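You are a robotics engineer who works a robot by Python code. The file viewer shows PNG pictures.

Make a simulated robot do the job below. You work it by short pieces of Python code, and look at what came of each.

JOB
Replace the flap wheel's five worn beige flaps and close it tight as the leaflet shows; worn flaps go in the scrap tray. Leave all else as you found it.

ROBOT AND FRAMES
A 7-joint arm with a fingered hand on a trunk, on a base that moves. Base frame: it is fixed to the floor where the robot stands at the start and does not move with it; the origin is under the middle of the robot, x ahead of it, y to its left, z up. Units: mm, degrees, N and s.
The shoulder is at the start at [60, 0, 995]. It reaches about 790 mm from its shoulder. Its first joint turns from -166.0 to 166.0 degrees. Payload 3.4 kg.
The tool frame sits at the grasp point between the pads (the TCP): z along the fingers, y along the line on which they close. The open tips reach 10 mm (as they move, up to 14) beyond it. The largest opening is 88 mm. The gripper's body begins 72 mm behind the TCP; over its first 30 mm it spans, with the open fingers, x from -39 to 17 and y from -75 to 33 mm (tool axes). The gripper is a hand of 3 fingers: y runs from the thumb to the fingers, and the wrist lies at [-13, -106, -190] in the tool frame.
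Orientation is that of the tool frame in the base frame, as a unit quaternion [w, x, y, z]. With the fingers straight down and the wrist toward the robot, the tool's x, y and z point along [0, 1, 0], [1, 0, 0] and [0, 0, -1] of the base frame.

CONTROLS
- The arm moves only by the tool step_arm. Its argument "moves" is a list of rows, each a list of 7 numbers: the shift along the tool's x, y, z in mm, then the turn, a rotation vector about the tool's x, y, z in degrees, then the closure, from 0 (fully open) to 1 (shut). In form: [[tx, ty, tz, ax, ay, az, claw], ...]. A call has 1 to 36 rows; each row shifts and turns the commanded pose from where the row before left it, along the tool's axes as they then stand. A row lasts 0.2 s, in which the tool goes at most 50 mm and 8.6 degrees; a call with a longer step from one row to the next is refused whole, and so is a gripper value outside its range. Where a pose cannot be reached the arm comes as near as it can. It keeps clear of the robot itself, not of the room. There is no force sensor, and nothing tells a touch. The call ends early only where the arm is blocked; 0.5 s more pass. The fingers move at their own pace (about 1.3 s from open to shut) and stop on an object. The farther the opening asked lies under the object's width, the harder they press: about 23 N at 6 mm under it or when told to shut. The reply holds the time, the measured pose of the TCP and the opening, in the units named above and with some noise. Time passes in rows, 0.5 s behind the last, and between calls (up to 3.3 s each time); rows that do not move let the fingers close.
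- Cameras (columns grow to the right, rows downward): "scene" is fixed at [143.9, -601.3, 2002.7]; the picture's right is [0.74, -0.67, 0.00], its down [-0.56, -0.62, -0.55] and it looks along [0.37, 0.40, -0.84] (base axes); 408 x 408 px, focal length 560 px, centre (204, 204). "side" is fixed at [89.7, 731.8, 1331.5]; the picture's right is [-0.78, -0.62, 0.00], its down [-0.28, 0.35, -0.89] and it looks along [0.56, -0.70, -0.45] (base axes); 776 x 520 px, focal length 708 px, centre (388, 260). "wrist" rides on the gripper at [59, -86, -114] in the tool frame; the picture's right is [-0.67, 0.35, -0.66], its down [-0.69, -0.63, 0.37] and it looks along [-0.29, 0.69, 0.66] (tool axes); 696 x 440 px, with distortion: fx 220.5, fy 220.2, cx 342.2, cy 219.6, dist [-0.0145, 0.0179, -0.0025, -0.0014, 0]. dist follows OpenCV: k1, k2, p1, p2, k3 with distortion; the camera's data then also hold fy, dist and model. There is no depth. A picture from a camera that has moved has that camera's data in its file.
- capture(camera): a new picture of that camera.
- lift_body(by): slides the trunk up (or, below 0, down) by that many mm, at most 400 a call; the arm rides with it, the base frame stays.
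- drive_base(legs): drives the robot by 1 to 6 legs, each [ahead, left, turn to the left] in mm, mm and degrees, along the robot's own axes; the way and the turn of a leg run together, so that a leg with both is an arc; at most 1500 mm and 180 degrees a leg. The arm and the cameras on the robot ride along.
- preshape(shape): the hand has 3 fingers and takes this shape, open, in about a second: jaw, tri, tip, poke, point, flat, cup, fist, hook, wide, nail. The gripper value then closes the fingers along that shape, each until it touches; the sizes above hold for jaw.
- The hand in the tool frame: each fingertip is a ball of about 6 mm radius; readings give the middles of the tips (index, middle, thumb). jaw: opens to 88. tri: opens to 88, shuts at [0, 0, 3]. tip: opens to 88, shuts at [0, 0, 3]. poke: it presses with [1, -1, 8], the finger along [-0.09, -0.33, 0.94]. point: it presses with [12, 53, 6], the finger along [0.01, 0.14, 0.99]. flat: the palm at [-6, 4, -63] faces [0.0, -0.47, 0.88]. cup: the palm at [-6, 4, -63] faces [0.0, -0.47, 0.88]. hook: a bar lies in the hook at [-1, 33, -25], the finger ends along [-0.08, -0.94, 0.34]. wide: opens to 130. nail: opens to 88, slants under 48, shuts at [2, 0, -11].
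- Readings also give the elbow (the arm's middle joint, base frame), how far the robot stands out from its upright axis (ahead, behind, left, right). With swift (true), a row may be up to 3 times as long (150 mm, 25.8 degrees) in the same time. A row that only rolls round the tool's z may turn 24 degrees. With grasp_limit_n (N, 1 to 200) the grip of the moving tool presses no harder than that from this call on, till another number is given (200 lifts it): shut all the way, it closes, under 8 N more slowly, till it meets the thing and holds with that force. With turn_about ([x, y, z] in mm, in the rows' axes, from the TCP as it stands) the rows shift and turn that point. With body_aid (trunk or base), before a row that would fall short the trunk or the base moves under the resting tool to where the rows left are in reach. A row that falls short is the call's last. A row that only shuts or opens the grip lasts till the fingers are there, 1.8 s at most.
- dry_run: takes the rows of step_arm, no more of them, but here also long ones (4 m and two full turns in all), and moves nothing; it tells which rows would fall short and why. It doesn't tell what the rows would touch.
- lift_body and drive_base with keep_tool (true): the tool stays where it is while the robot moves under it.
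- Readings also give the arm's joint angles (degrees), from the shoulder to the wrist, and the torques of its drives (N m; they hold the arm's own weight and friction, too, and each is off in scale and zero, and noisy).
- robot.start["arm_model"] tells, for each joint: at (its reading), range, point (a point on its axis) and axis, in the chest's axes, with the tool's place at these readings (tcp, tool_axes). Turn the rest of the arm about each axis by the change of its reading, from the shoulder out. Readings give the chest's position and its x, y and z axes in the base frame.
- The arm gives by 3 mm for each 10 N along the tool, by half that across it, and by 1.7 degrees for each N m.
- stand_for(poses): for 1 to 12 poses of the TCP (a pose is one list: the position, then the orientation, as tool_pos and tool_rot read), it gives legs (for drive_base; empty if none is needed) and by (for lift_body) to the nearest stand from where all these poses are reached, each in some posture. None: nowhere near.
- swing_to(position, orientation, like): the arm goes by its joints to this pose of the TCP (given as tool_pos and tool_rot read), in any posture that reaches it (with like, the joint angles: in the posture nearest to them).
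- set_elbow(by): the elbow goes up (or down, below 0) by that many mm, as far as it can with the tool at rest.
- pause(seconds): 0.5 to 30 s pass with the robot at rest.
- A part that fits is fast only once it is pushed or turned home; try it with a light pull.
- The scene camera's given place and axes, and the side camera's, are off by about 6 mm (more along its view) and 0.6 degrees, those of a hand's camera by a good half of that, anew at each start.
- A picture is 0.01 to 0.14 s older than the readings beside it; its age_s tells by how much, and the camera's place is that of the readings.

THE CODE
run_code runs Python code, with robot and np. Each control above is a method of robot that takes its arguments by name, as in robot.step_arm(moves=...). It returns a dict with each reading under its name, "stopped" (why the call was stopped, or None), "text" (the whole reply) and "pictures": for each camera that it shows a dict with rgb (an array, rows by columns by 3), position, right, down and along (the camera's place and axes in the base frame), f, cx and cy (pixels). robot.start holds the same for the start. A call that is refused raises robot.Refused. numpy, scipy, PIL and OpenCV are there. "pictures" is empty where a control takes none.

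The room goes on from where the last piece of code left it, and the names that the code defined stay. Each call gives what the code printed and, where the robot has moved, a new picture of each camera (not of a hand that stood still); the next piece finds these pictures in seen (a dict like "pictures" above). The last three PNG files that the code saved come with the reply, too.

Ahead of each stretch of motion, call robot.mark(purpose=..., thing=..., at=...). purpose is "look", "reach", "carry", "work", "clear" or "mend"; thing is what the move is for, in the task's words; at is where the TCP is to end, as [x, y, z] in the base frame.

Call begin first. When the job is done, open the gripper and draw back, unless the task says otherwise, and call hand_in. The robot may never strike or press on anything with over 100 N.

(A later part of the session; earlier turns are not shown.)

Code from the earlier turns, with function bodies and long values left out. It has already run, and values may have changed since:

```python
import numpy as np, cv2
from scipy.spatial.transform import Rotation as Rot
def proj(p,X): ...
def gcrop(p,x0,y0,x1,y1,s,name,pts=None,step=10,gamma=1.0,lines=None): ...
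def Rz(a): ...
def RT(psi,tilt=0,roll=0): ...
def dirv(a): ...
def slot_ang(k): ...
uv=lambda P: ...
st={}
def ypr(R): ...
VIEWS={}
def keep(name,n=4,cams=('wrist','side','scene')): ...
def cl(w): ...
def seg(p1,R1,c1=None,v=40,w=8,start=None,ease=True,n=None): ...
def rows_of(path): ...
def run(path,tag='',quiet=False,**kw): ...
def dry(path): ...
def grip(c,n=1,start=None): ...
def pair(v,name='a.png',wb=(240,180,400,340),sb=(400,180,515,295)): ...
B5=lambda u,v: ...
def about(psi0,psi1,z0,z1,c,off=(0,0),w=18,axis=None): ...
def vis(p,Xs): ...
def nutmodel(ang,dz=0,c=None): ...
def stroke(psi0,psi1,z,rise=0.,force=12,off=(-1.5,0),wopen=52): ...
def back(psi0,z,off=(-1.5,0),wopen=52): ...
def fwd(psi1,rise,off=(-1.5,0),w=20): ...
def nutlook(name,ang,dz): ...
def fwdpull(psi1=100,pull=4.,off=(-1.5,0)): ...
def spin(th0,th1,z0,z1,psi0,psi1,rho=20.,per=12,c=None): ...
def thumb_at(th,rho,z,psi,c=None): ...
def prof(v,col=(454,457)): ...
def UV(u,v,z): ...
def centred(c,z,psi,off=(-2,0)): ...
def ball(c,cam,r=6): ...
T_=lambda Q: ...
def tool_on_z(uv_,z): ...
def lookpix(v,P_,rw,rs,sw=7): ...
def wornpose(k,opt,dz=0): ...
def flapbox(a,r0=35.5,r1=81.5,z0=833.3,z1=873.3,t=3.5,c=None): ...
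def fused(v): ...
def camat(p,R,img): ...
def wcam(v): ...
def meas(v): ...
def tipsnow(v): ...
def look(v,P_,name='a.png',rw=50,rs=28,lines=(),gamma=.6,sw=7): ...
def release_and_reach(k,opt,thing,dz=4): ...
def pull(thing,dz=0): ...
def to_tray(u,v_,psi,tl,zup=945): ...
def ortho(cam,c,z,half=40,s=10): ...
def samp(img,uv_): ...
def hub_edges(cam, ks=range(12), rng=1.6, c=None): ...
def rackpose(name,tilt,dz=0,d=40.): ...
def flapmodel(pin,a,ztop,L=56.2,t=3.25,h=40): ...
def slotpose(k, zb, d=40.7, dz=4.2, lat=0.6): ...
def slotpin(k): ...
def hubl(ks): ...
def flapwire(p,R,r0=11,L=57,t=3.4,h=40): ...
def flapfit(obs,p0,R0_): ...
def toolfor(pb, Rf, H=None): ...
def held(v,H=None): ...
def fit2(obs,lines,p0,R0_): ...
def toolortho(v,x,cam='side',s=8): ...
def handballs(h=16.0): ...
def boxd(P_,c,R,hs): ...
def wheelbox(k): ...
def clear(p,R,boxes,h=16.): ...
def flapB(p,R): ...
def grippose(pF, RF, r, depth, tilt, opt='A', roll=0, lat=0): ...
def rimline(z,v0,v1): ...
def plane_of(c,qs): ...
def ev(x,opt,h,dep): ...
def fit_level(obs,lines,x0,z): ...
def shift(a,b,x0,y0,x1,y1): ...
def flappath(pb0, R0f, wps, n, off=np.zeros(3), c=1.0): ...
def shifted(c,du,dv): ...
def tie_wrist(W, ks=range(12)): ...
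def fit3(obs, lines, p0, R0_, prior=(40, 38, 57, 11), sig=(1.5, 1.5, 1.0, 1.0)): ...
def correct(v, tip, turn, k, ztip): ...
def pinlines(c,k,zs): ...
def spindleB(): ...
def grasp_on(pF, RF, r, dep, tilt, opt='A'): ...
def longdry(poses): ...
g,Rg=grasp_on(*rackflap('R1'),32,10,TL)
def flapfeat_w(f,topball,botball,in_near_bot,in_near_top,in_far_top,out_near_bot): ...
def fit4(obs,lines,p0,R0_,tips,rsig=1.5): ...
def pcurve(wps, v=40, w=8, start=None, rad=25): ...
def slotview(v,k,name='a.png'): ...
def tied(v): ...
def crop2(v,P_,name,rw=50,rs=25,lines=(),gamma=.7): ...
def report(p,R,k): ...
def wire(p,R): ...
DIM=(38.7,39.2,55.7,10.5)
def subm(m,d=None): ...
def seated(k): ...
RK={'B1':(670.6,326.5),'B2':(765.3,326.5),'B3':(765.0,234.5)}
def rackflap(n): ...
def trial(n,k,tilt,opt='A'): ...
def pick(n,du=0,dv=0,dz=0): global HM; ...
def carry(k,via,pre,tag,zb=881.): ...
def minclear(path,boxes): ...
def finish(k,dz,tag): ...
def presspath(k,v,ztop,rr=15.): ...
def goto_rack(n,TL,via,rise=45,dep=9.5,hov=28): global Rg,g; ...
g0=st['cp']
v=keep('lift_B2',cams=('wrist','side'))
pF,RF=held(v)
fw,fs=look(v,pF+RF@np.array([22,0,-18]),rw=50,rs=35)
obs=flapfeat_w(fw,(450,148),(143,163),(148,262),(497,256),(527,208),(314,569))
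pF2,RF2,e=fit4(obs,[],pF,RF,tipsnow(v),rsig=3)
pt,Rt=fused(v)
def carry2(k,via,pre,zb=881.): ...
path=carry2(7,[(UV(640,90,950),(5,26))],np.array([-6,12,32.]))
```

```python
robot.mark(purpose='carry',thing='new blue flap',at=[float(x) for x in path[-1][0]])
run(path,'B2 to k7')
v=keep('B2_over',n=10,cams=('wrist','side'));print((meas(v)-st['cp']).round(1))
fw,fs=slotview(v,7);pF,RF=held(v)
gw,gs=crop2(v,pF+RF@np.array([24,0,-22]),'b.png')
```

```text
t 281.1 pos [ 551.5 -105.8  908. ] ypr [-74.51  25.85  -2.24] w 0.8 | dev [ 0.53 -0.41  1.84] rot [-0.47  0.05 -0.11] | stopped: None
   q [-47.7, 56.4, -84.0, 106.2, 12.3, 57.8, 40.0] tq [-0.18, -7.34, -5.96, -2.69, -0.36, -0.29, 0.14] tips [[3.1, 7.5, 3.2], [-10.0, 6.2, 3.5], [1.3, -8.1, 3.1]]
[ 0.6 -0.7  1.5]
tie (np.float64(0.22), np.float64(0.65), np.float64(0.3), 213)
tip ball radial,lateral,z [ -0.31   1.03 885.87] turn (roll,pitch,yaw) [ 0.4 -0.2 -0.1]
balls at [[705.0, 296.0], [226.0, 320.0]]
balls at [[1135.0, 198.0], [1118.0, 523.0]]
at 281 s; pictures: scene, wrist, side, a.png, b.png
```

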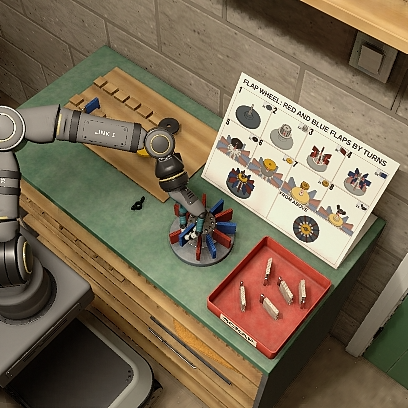

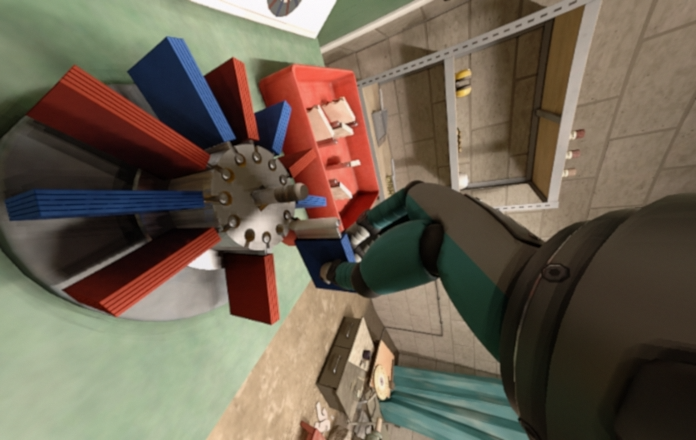

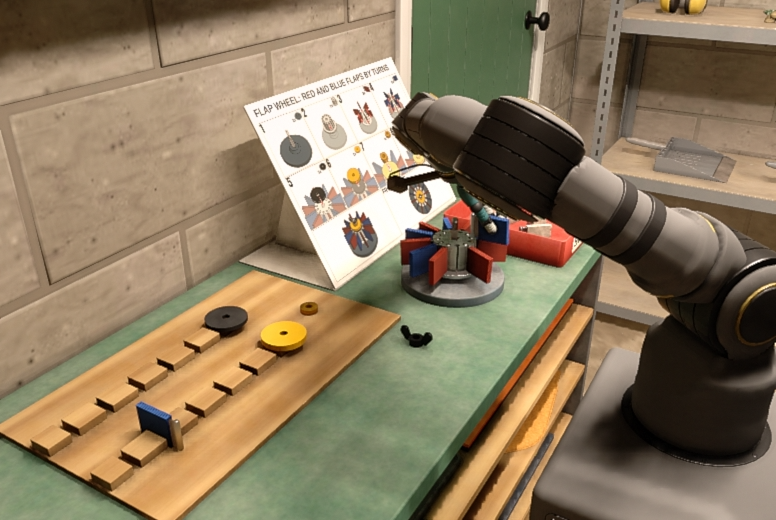

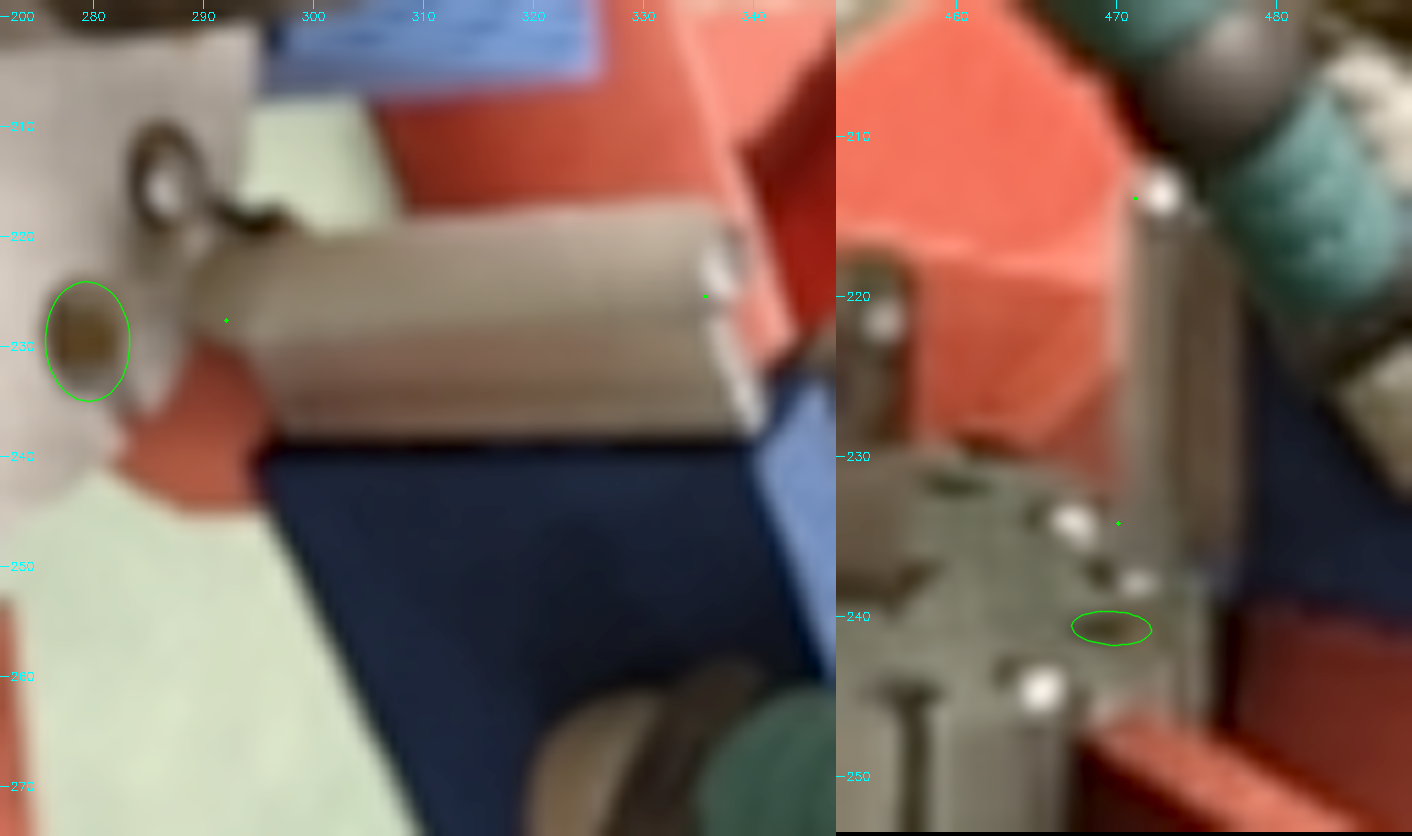

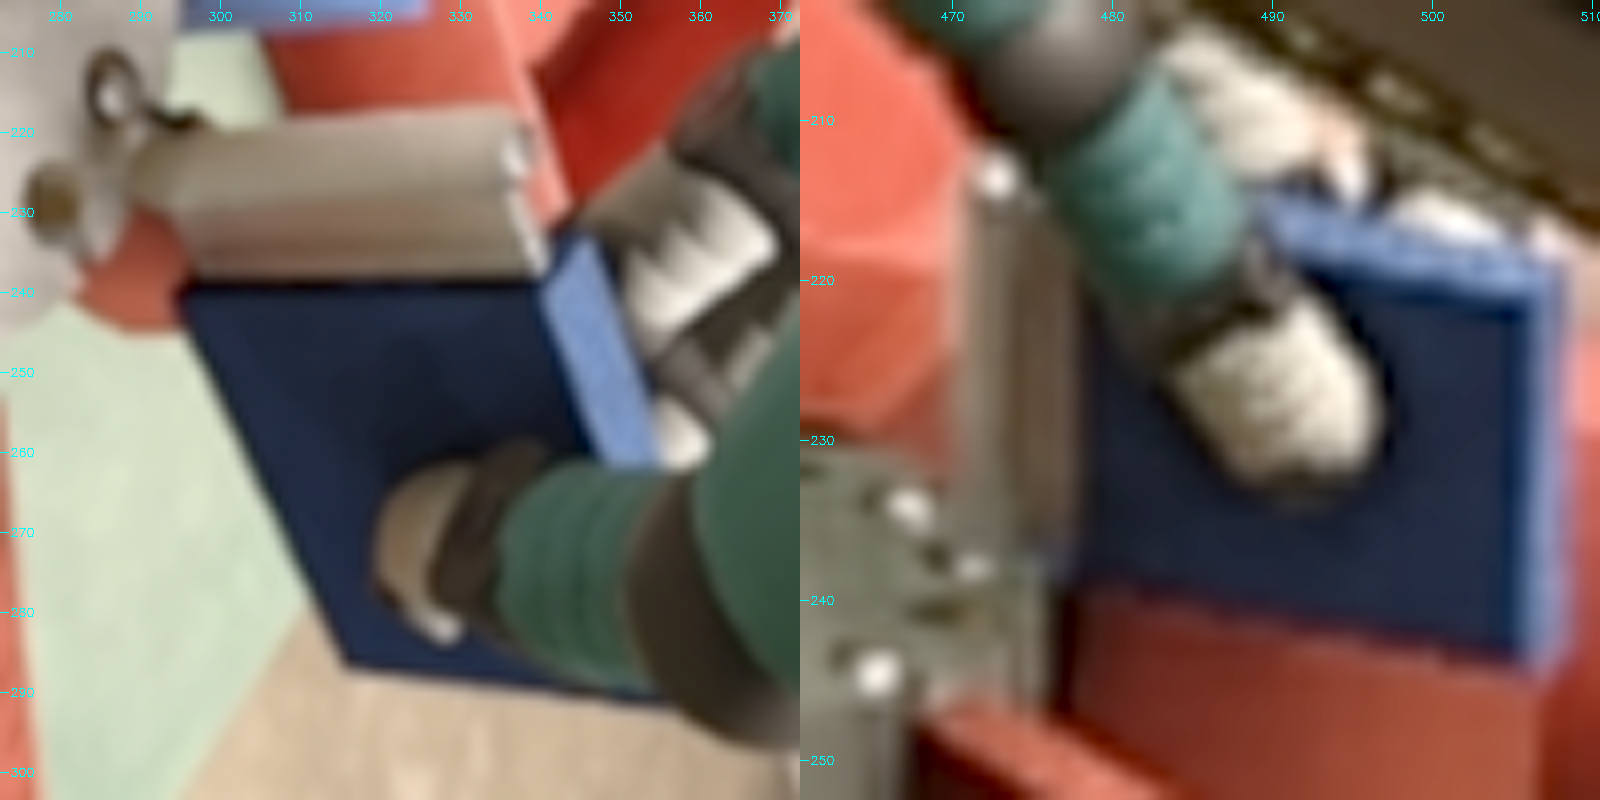

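```python
obs=[((0,0,-3),fw(686,259)),((0,0,-37),fw(238,295)),((11,-3.5,-40),fw(246,462)),((57,-3.5,-40),gw(342,668)),((11,-3.5,0),gw(543,290)),((11,3.5,0),gw(586,230)),((0,0,-3),fs(1158,215)),((57,-3.5,0),gs(1530,298)),((57,3.5,0),gs(1568,260)),((57,-3.5,-40),gs(1516,674))]
ln=[((11,-3.5,-40),(57,-3.5,-40),gw(280,555)),((0,0,-3),(0,0,-37),fs(1155,300)),((0,0,-3),(0,0,-37),fs(1149,450)),((11,-3.5,-40),(57,-3.5,-40),gs(1150,600)),((57,3.5,-40),(57,3.5,0),gs(1560,500)),((57,-3.5,-40),(57,-3.5,0),gw(640,707)),((11,-3.5,0),(57,-3.5,0),gw(600,450))]
pF2,RF2,e=fit4(obs,ln,pF,RF,tipsnow(v),rsig=5);print(e);tip,turn=report(pF2,RF2,7)
pF3,RF3,d,e=fit3(obs,ln,pF,RF,prior=DIM,sig=(.7,.7,.7,.7));print(d,e);tip3,turn3=report(pF3,RF3,7)
print([(RF2.T@(t-pF2)).round(1) for t in tipsnow(v)])
crop2(v,pF+RF@np.array([24,0,-22]),'a.png',lines=wire(pF2,RF2)+hubl([7]));
```

```text
[ 0.1  0.2  0.3 -1.3 -2.  -0.3 -0.   1.9  0.7 -0.8 -1.5  2.5 -1.2 -0.5  0.5 -0.5 -0.5  0.8  0.6  0.8  1.8 -0.8 -0.1  0.2  0.6 -0.2  1.  -2.6 -0.5  0.2 -1.2]
tip ball radial,lateral,z [  0.97   6.07 883.07] turn (roll,pitch,yaw) [ 2.5 -1.9 -6.1]
[38.7 39.3 55.3 10.4] [ 0.1  0.1  0.2 -0.3 -0.7 -0.1 -0.1  0.5  0.2 -0.4 -0.7  0.9 -0.2 -0.1  0.1 -0.2 -0.3  0.3  0.2  0.4  0.7 -0.1  0.2  0.   0.3  0.3  0.4 -0.   0.  -0.2 -0. ]
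tip ball radial,lateral,z [  1.35   6.4  882.81] turn (roll,pitch,yaw) [ 2.4 -2.  -6.3]
[array([ 30. ,   6.3, -17. ]), array([ 42.1,   6.9, -12. ]), array([ 34. ,  -8.8, -16.2])]
at 281 s; pictures: a.png
```

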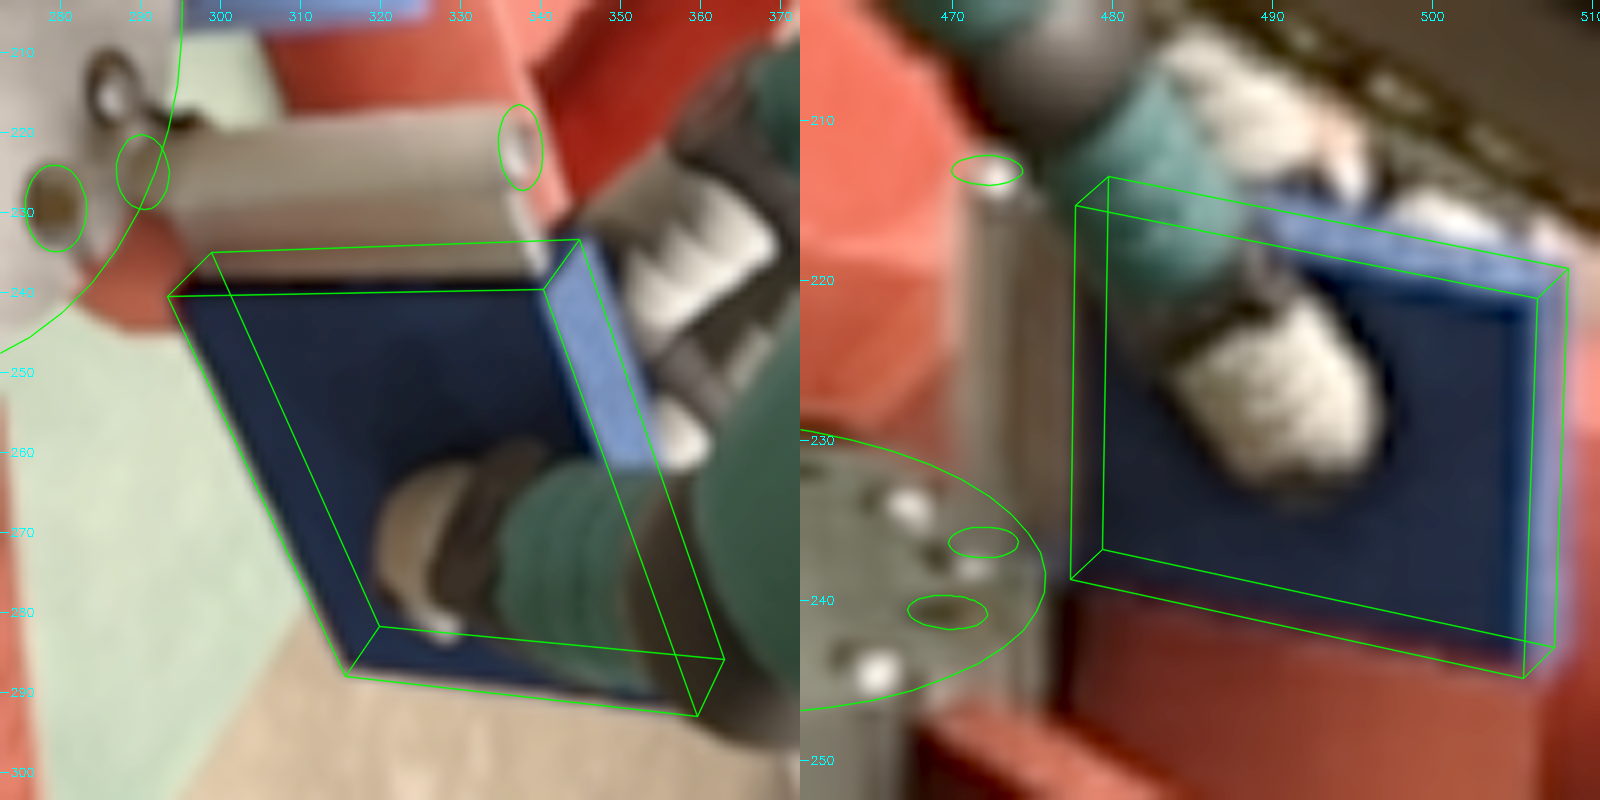

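```python
pt,Rt=fused(v);HM=dict(R=Rt.T@RF2,p=Rt.T@(pF2-pt))
p1,R1,P1=correct(v,[1.1,6.1,883.0],[2.4,-2,-6.0],7,880.3)
path=[((p1+st['cp'])/2+[0,0,1],Rot.from_matrix([R1,st['cR']]).mean().as_matrix(),1.),(p1,R1,1.)]
dry(path+[(p1-[0,0,16],R1,1.),(p1-[0,0,31],R1,1.)])
run(path,'B2 mouth')
v=keep('B2_mouth',n=10,cams=('wrist','side'));print((meas(v)-st['cp']).round(1))
fw,fs=slotview(v,7);pF,RF=held(v)
gw,gs=crop2(v,pF+RF@np.array([24,0,-22]),'b.png')
```

```text
every row is in reach
fingertips at the last pose, as now bent (base frame): [[556.0, -111.0, 868.0], [544.0, -114.0, 873.0], [548.0, -97.0, 869.0]]
t 282.0 pos [ 551.7 -105.8  902.8] ypr [-68.37  23.46   0.14] w 0.8 | dev [ 1.21 -2.09  0.3 ] rot [-0.23 -0.07  0.06] | stopped: None
   q [-50.3, 51.5, -84.6, 110.9, 12.5, 51.4, 35.3] tq [-0.52, -7.16, -6.13, -2.92, -0.32, -0.32, 0.02] tips [[3.1, 7.5, 3.2], [-10.0, 6.2, 3.5], [-0.5, -7.9, 2.9]]
[ 0.4 -1.5  0.7]
tie (np.float64(0.05), np.float64(0.28), np.float64(0.3), 205)
tip ball radial,lateral,z [  0.11   0.44 879.79] turn (roll,pitch,yaw) [-0.2  0.4  0.1]
balls at [[685.0, 289.0], [237.0, 318.0]]
balls at [[1138.0, 213.0], [1116.0, 537.0]]
at 282 s; pictures: scene, wrist, side, a.png, b.png
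```

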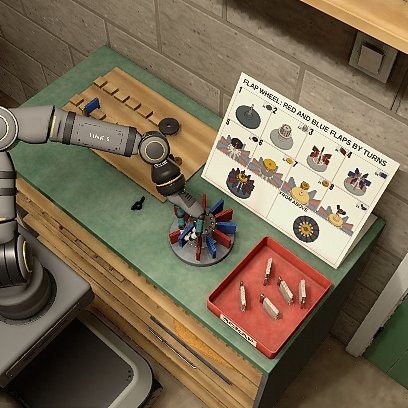

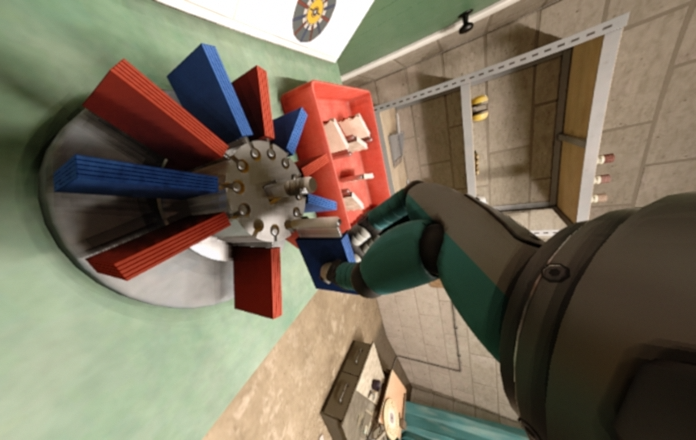

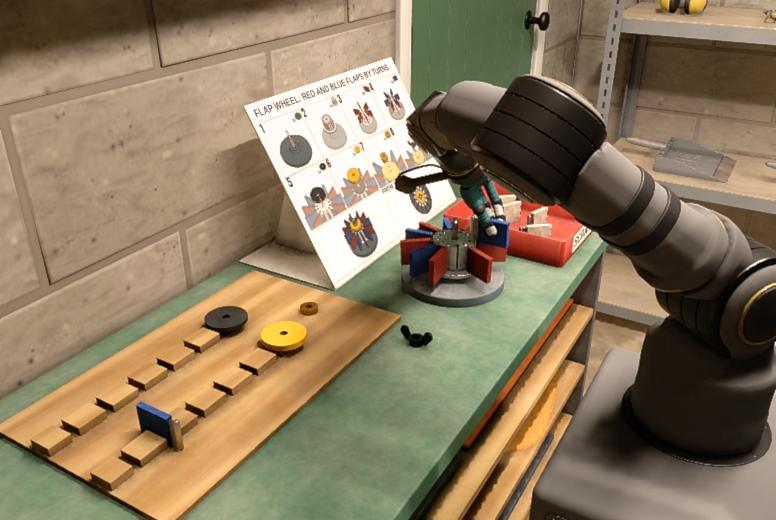

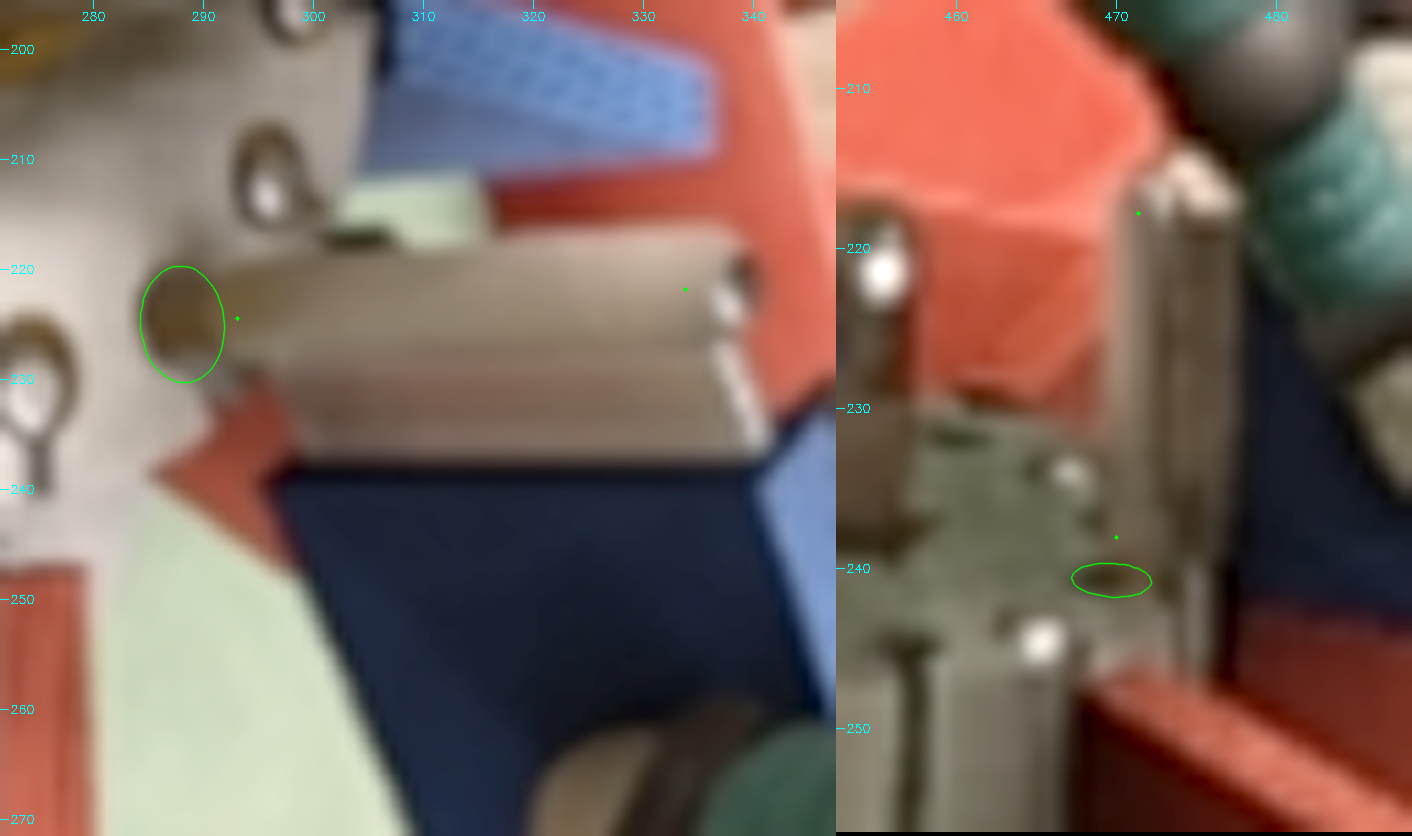

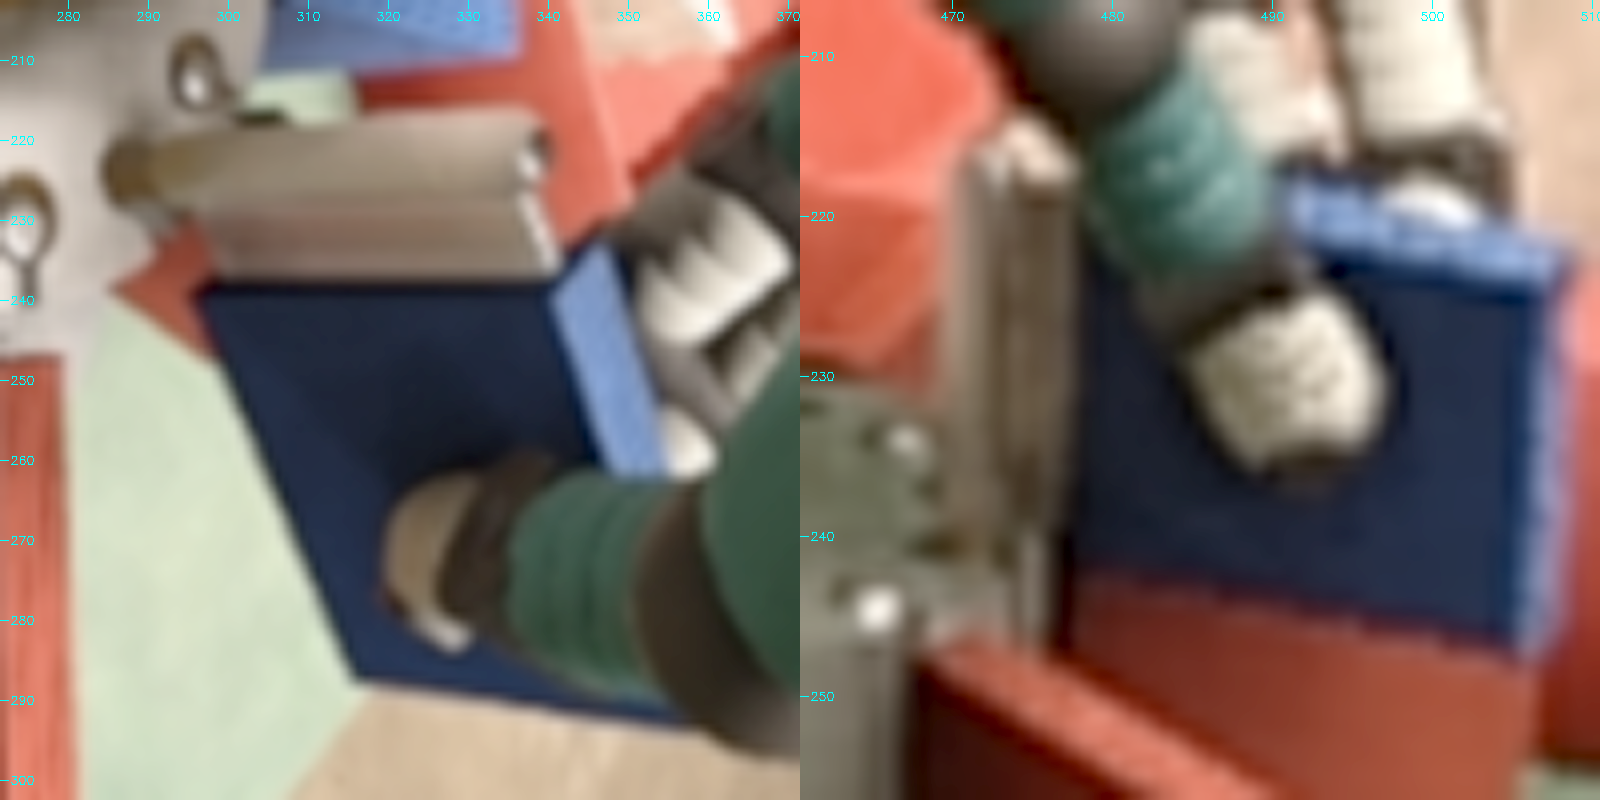

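```python
obs=[((0,0,-3),fw(700,284)),((0,0,-37),fw(250,310)),((11,-3.5,-40),fw(258,482)),((57,-3.5,-40),gw(352,682)),((11,-3.5,0),gw(550,297)),((11,3.5,0),gw(604,238)),((0,0,-3),fs(1147,208)),((57,-3.5,0),gs(1538,283)),((57,3.5,0),gs(1568,245)),((57,-3.5,-40),gs(1513,662))]
ln=[((11,-3.5,-40),(57,-3.5,-40),gw(300,550)),((0,0,-3),(0,0,-37),fs(1143,300)),((0,0,-3),(0,0,-37),fs(1136,420)),((11,-3.5,-40),(57,-3.5,-40),gs(1150,584)),((57,3.5,-40),(57,3.5,0),gs(1556,500)),((57,-3.5,-40),(57,-3.5,0),gw(660,724)),((11,-3.5,0),(57,-3.5,0),gw(605,460))]
pF2,RF2,e=fit4(obs,ln,pF,RF,tipsnow(v),rsig=3);print(e);tip,turn=report(pF2,RF2,7)
crop2(v,pF+RF@np.array([24,0,-22]),'a.png',lines=wire(pF2,RF2)+hubl([7]));
pt,Rt=fused(v)
for dz in (24,27,30): print(dz,np.round(clear(pt-[0,0,dz],Rt,[wheelbox(6),wheelbox(8),spindleB()],13.5),1))
```

```text
[-1.2  0.5  2.1 -0.3 -1.1 -0.5  0.3 -0.   1.6 -1.5 -2.9  2.2 -0.8 -0.   1.  -0.7  0.4  0.5  0.4 -0.3 -1.2 -0.9 -0.8  0.4  0.8 -0.8  2.  -1.6 -0.7 -0.  -0.7]
tip ball radial,lateral,z [  0.42   2.1  880.2 ] turn (roll,pitch,yaw) [ 1.9  0.1 -1.9]
24 [ 2.7  7.9 26.8]
27 [ 0.3  5.8 25.6]
30 [-2.1  3.7 24.4]
at 282 s; pictures: a.png
```

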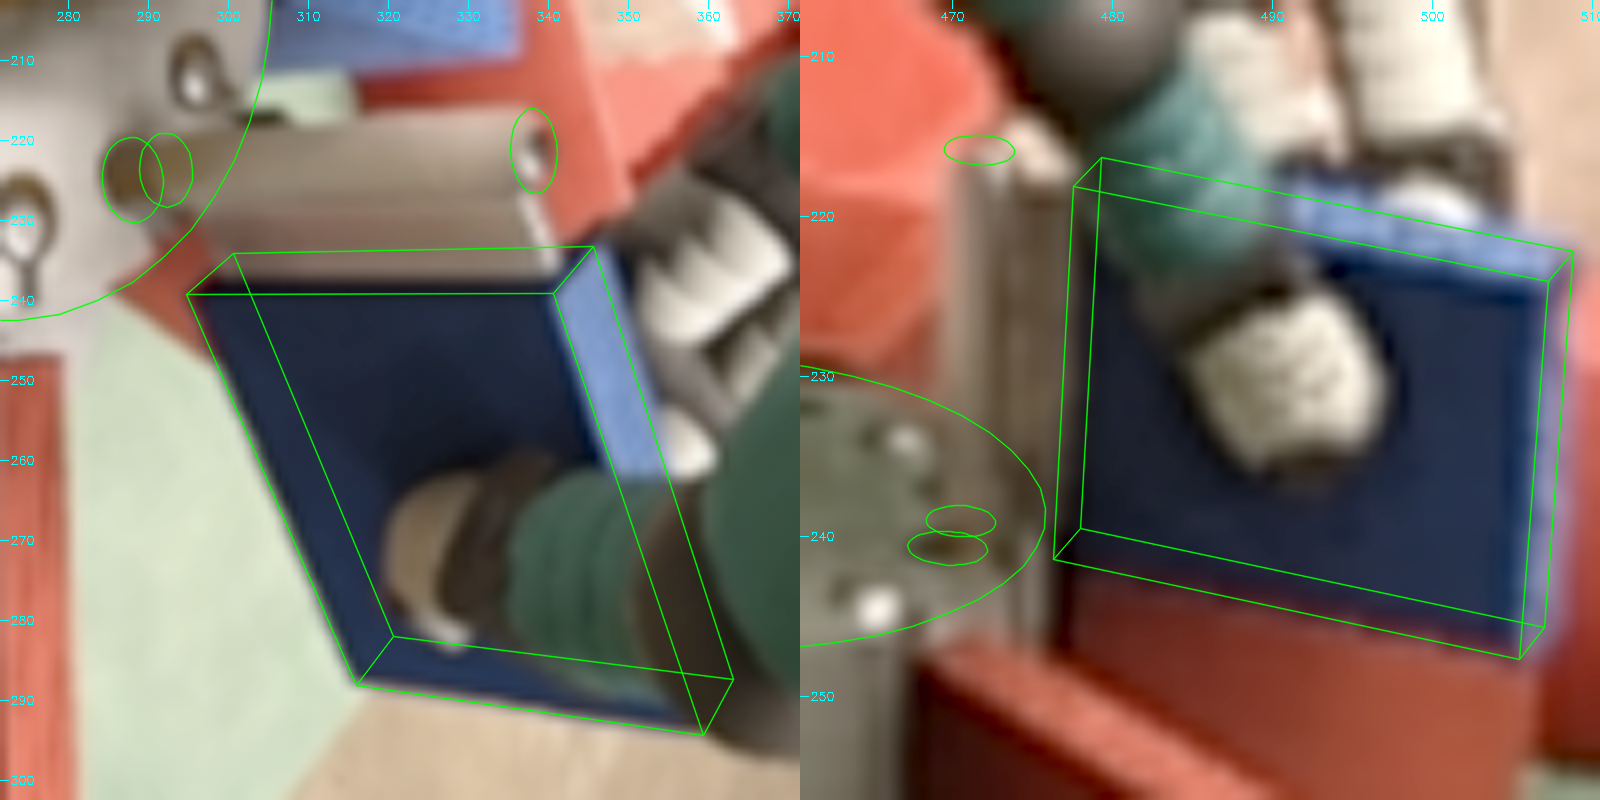

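```python
HM=dict(R=Rt.T@RF2,p=Rt.T@(pF2-pt))
p1,R1,P1=correct(v,[.6,1.9,880.2],[1.6,0,-1.6],7,880.2)
robot.mark(purpose='work',thing='new blue flap',at=[float(x) for x in p1-[0,0,27]])
path=[(p1-[0,0,z],R1,1.) for z in (0,2,5,9,14)]
run(path,'B2 in 1')
v=keep('B2_in1',n=6,cams=('wrist','side'));print((meas(v)-st['cp']).round(1))
pF,RF=held(v);report(pF,RF,7)
crop2(v,pF+RF@np.array([24,0,-22]),'a.png',lines=wire(pF,RF)[:3]+hubl([7]));
pt,Rt=fused(v)
for dz in (10,13,16): print(dz,np.round(clear(pt-[0,0,dz],Rt,[wheelbox(6),wheelbox(8),spindleB()],13.),1))
```

```text
t 283.5 pos [ 551.3 -103.8  889.2] ypr [-66.84  23.27   1.97] w 0.8 | dev [ 0.39 -0.57  0.62] rot [-0.03  0.1  -0.02] | stopped: None
   q [-49.0, 50.7, -82.4, 111.7, 13.2, 49.3, 34.1] tq [-0.1, -6.45, -5.39, -3.08, -0.29, -0.33, 0.09] tips [[1.9, 7.5, 3.6], [-10.0, 6.2, 3.5], [-0.5, -7.9, 2.9]]
[-0.1 -0.7  1.7]
tip ball radial,lateral,z [  0.23  -0.66 867.09] turn (roll,pitch,yaw) [ 0.2 -0.1 -0.3]
10 [ 3.7  8.5 25.7]
13 [ 1.3  6.5 24.5]
16 [-1.   4.6 23.5]
at 284 s; pictures: scene, wrist, side, a.png
```

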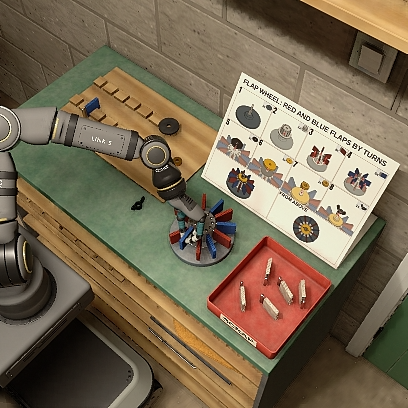

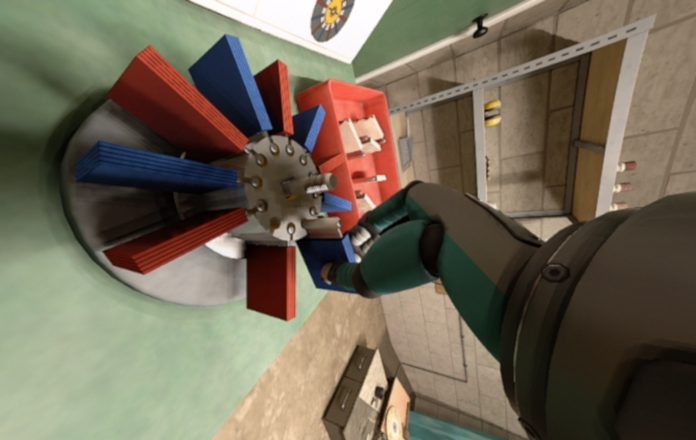

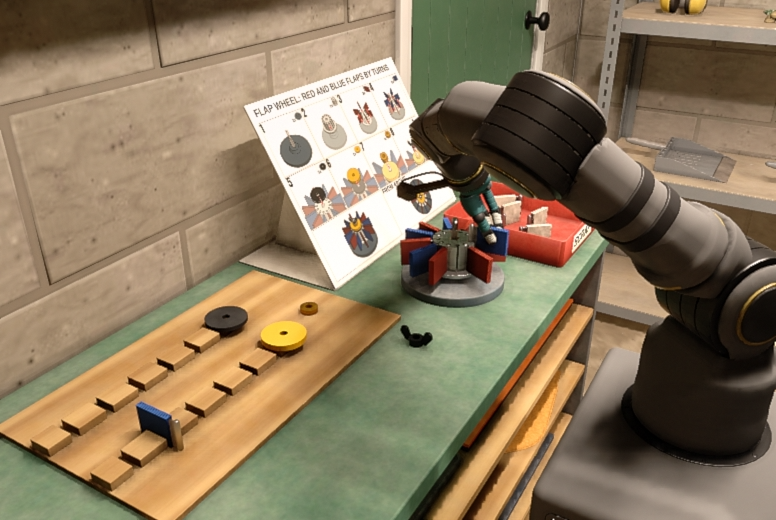

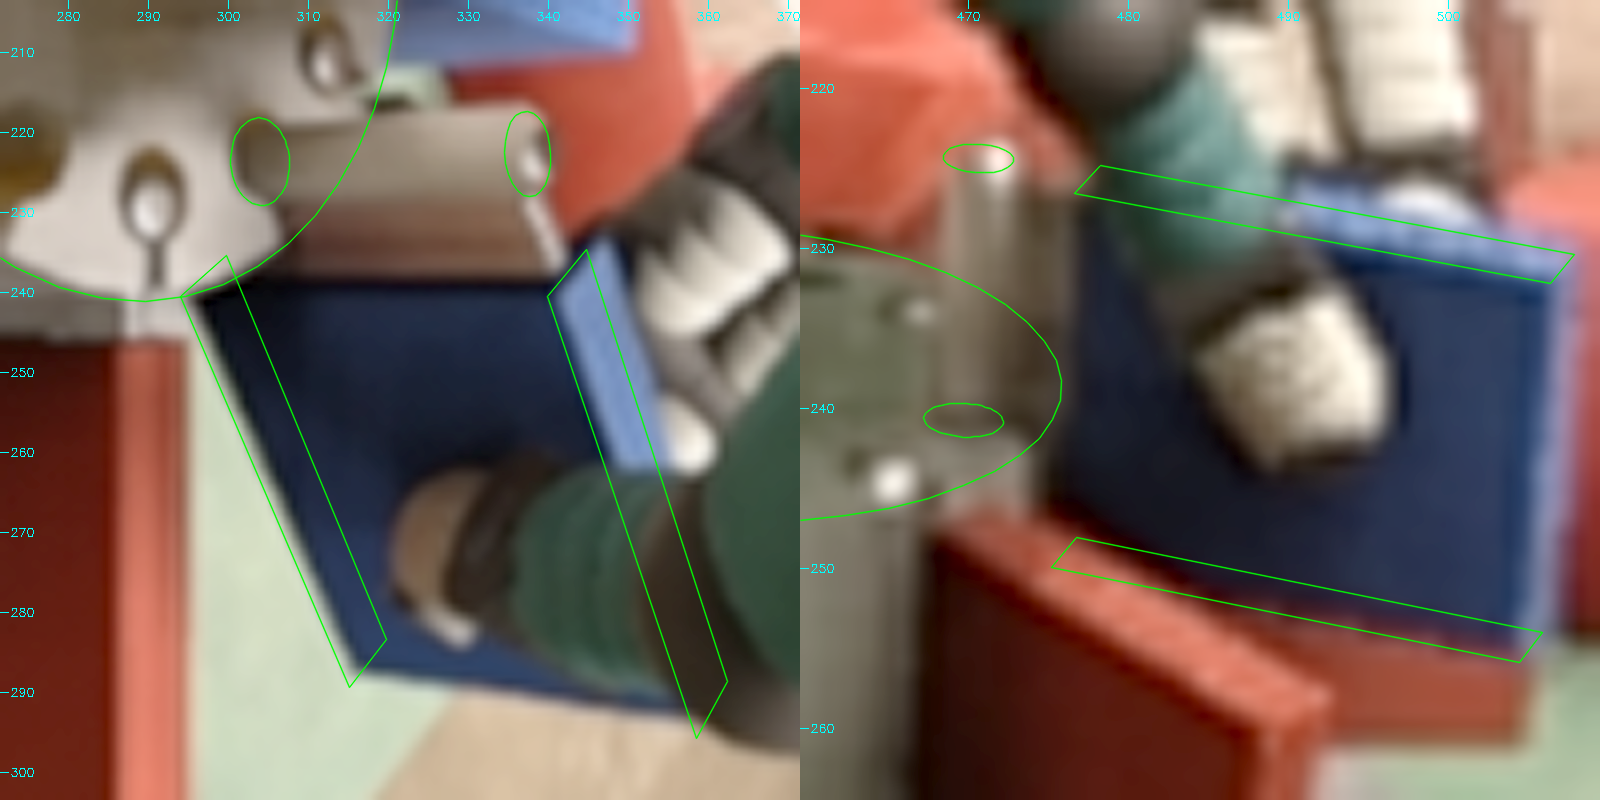

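```python
def finish(k,dz,tag,w=15.8):
    path=seg(st['cp']-[0,0,dz],st['cR'],v=6,n=3,ease=False)
    path+=grip(1.,1,path[-1])+grip(cl(w),3,path[-1])
    run(path,tag)
    v=keep(tag,n=6,cams=('wrist','side'));print((meas(v)-st['cp']).round(1))
    crop2(v,slotpin(k)+12*dirv(slot_ang(k))+[0,0,872],'a.png',lines=seated(k)[:1]+hubl([k]));return v
v=finish(7,16,'B2_in2')
```

```text
t 285.9 pos [ 552.2 -105.   872.8] ypr [-66.82  23.18   1.84] w 15.6 | dev [ 1.29 -1.77  0.22] rot [-0.12 -0.03  0.01] | stopped: None
   q [-47.9, 51.9, -80.1, 112.3, 14.2, 47.3, 35.0] tq [-0.34, -7.0, -5.66, -3.19, -0.22, -0.47, 0.1] tips [[6.0, 13.4, 2.8], [-9.0, 14.0, 3.5], [-0.1, -14.6, 2.9]]
[ 0.6 -0.9  1. ]
at 286 s; pictures: scene, wrist, side, a.png
```

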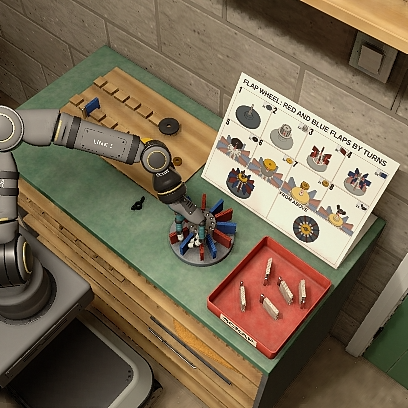

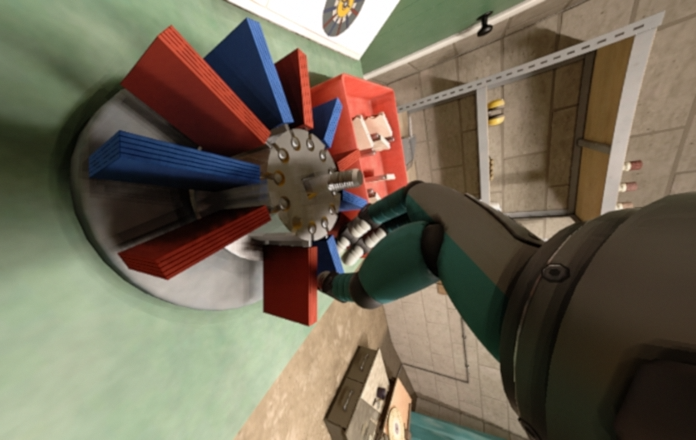

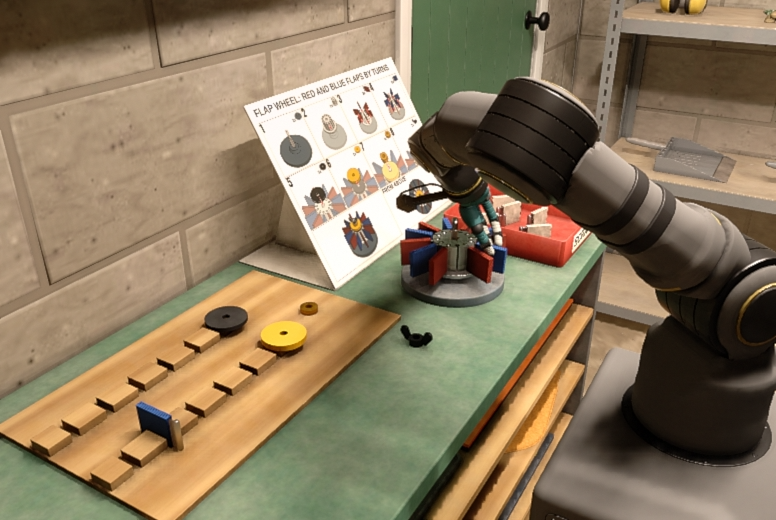

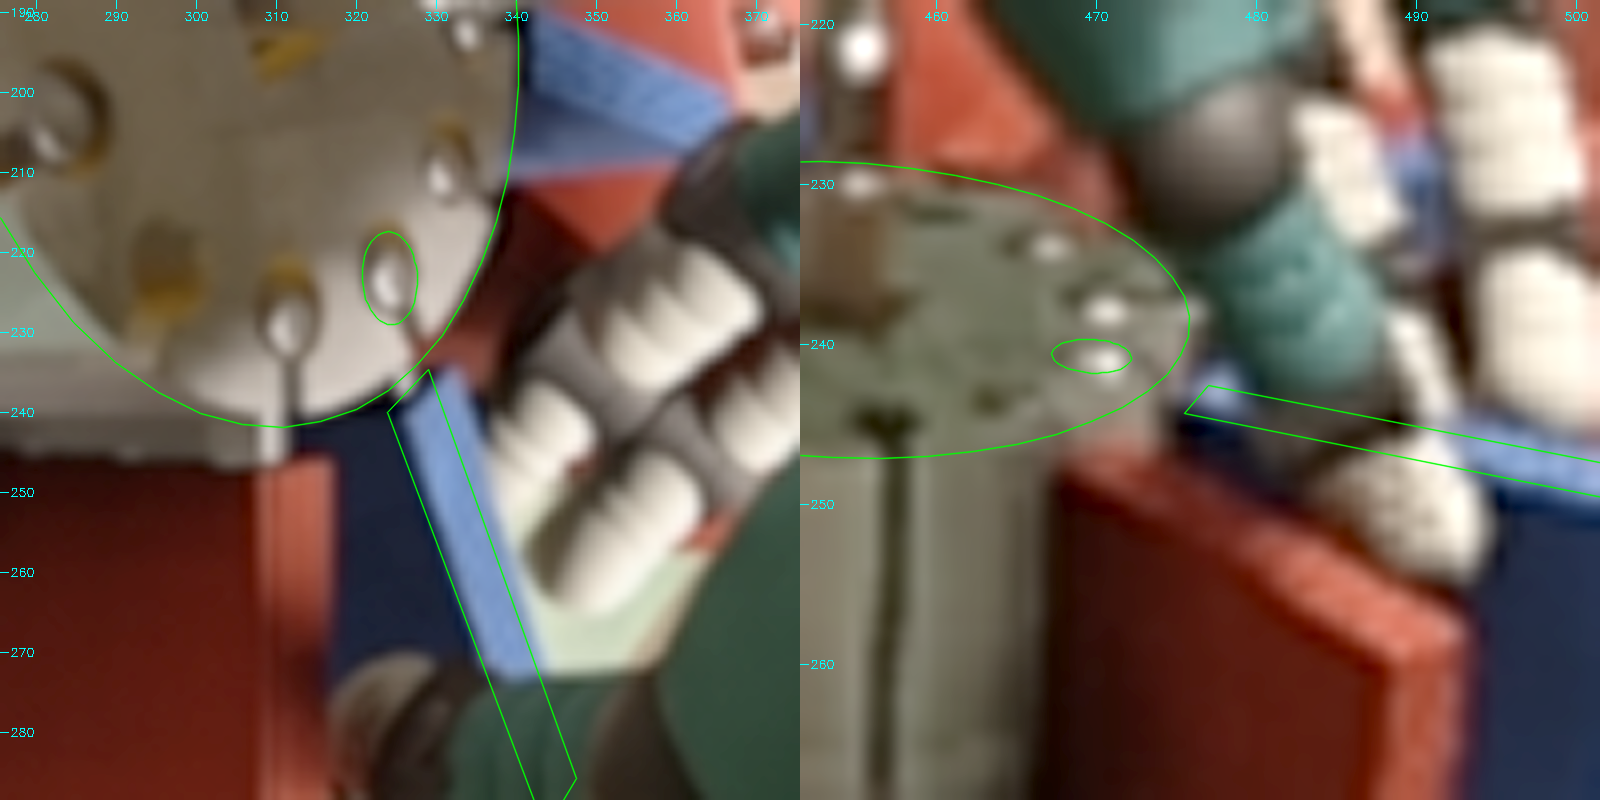

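```python
pt,Rt=fused(v);W=wcam(v);L_=[]
for opt,tl in (('B',-25),('B',-15)):
    gp,gR=grasp_on(np.zeros(3),np.eye(3),32,10,tl,opt);Rf=Rt@gR.T;pf=pt-Rf@gp
    L_+=[proj(W,l) for l in wire(pf,Rf)]+[proj(W,[pf,pf-39*Rf[:,2]])]
gcrop(VIEWS['B2_in1']['wrist'],260,190,440,350,5,'a.png',gamma=.7,lines=L_[:9]);
p0=st['cp'];R00=st['cR']
def trial(n,k,tilt,opt='A'):
    g,Rg=grasp_on(*rackflap(n),32,10,tilt,opt);t,Rs_=grasp_on(slotpin(k)+[0,0,920.],Rz(slot_ang(k)),32,10,tilt,opt)
    pr=97.6 if opt=='A' else -82.4;ps=(slot_ang(k)+(90 if opt=='A' else -90)+180)%360-180;pc=-67
    P=[(p0+[0,0,55],R00),(UV(620,90,935),RT((pc+pr)/2,(23+tilt)/2)),(g+[0,0,60],Rg),(g,Rg),(g+[0,0,70],Rg)]
    for f in (1/3,2/3): P.append((np.r_[(g+(t-g)*f)[:2],940],RT(pr+(ps-pr)*f,tilt)))
    P+=[(t+[0,0,20],Rs_),(t-[0,0,36],Rs_)]
    tx=robot.dry_run(moves=rows_of([(p,R,cl(20)) for p,R in P]))['text'];print(n,k,tilt,opt,'::',tx.split('fingertips')[0][:200].replace('\n',' | '))
    print('   knuckles',[np.round(clear(t-[0,0,dz],Rs_,[wheelbox(8),wheelbox(10)],13.),1).tolist() for dz in (30,34,38)])
for tl in (0,10,18): trial('B1',9,tl)
for tl in (-15,-20,-25): trial('B1',9,tl,'B')
```

```text
B1 9 0 A :: every row is in reach | 
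   knuckles [[6.7, 9.3], [4.0, 7.1], [1.2, 4.9]]
B1 9 10 A :: every row is in reach | 
   knuckles [[5.4, 8.7], [2.5, 6.3], [-0.4, 3.9]]
B1 9 18 A :: every row is in reach | 
   knuckles [[3.8, 7.6], [0.7, 5.0], [-2.3, 2.4]]
B1 9 -15 B :: would fall short: row 3, 4, 5 (row 3: the arm is stretched; short by 32.0 mm and 2.0 degrees; another posture of the arm reaches the last pose; with body_aid the robot looks for a place from which the
   knuckles [[8.9, 2.9], [6.6, -0.0], [4.3, -2.9]]
B1 9 -20 B :: would fall short: row 3, 4, 5 (row 3: the arm is stretched; short by 16.0 mm and 1.0 degrees; another posture of the arm reaches the last pose; with body_aid the robot looks for a place from which the
   knuckles [[8.6, 2.0], [6.2, -1.0], [3.8, -3.9]]
B1 9 -25 B :: every row is in reach | 
   knuckles [[8.2, 1.0], [5.6, -2.1], [3.1, -5.0]]
at 286 s; pictures: scene, wrist, side, a.png
```

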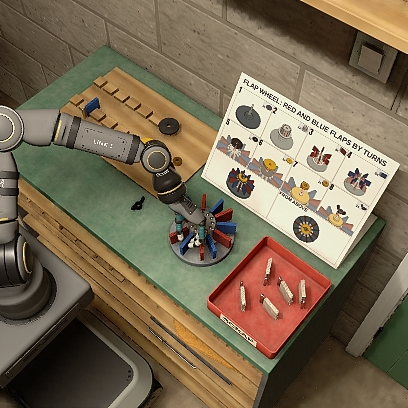

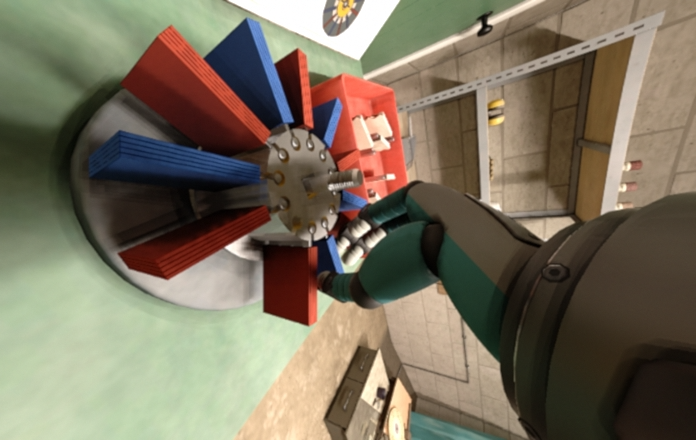

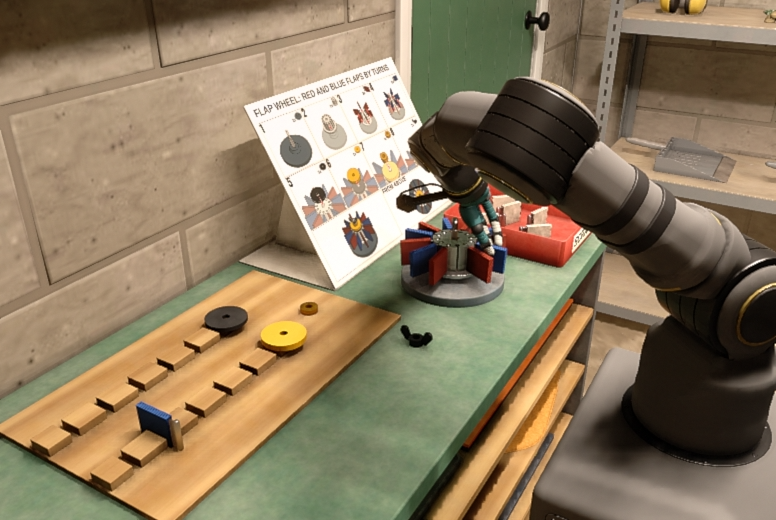

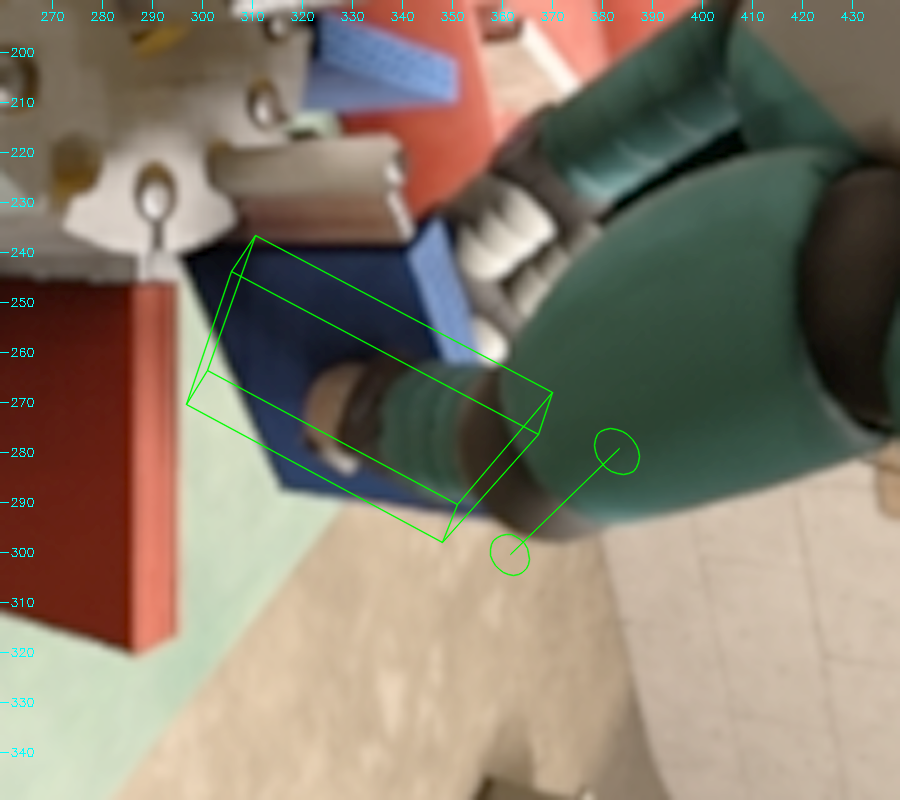

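```python
RK['B1']=(671.0,326.7)
v,fw,fs=goto_rack('B1',8,[(UV(610,70,940),(15,15))],rise=42)
```

```text
25 every row is in reach
fingertips at the last pose, as now bent (base frame): [[647.0, 428.0, 862.0], [662.0, 431.0, 864.0], [656.0, 401.0, 863.0]]
t 291.6 pos [654.2 415.3 865.7] ypr [97.58  7.81  0.17] w 19.1 | dev [ 0.58 -1.51 -0.48] rot [-0.2   0.17 -0.02] | stopped: None
   q [-33.6, 50.1, -21.5, 64.0, 58.4, 59.3, -98.3] tq [0.06, -13.3, -1.34, -4.53, 0.26, -0.1, 0.06] tips [[4.8, 16.0, 4.0], [-8.8, 15.8, 3.5], [0.6, -17.2, 1.2]]
[-0.1 -1.4  0. ]
at 292 s; pictures: scene, wrist, side, a.png
```

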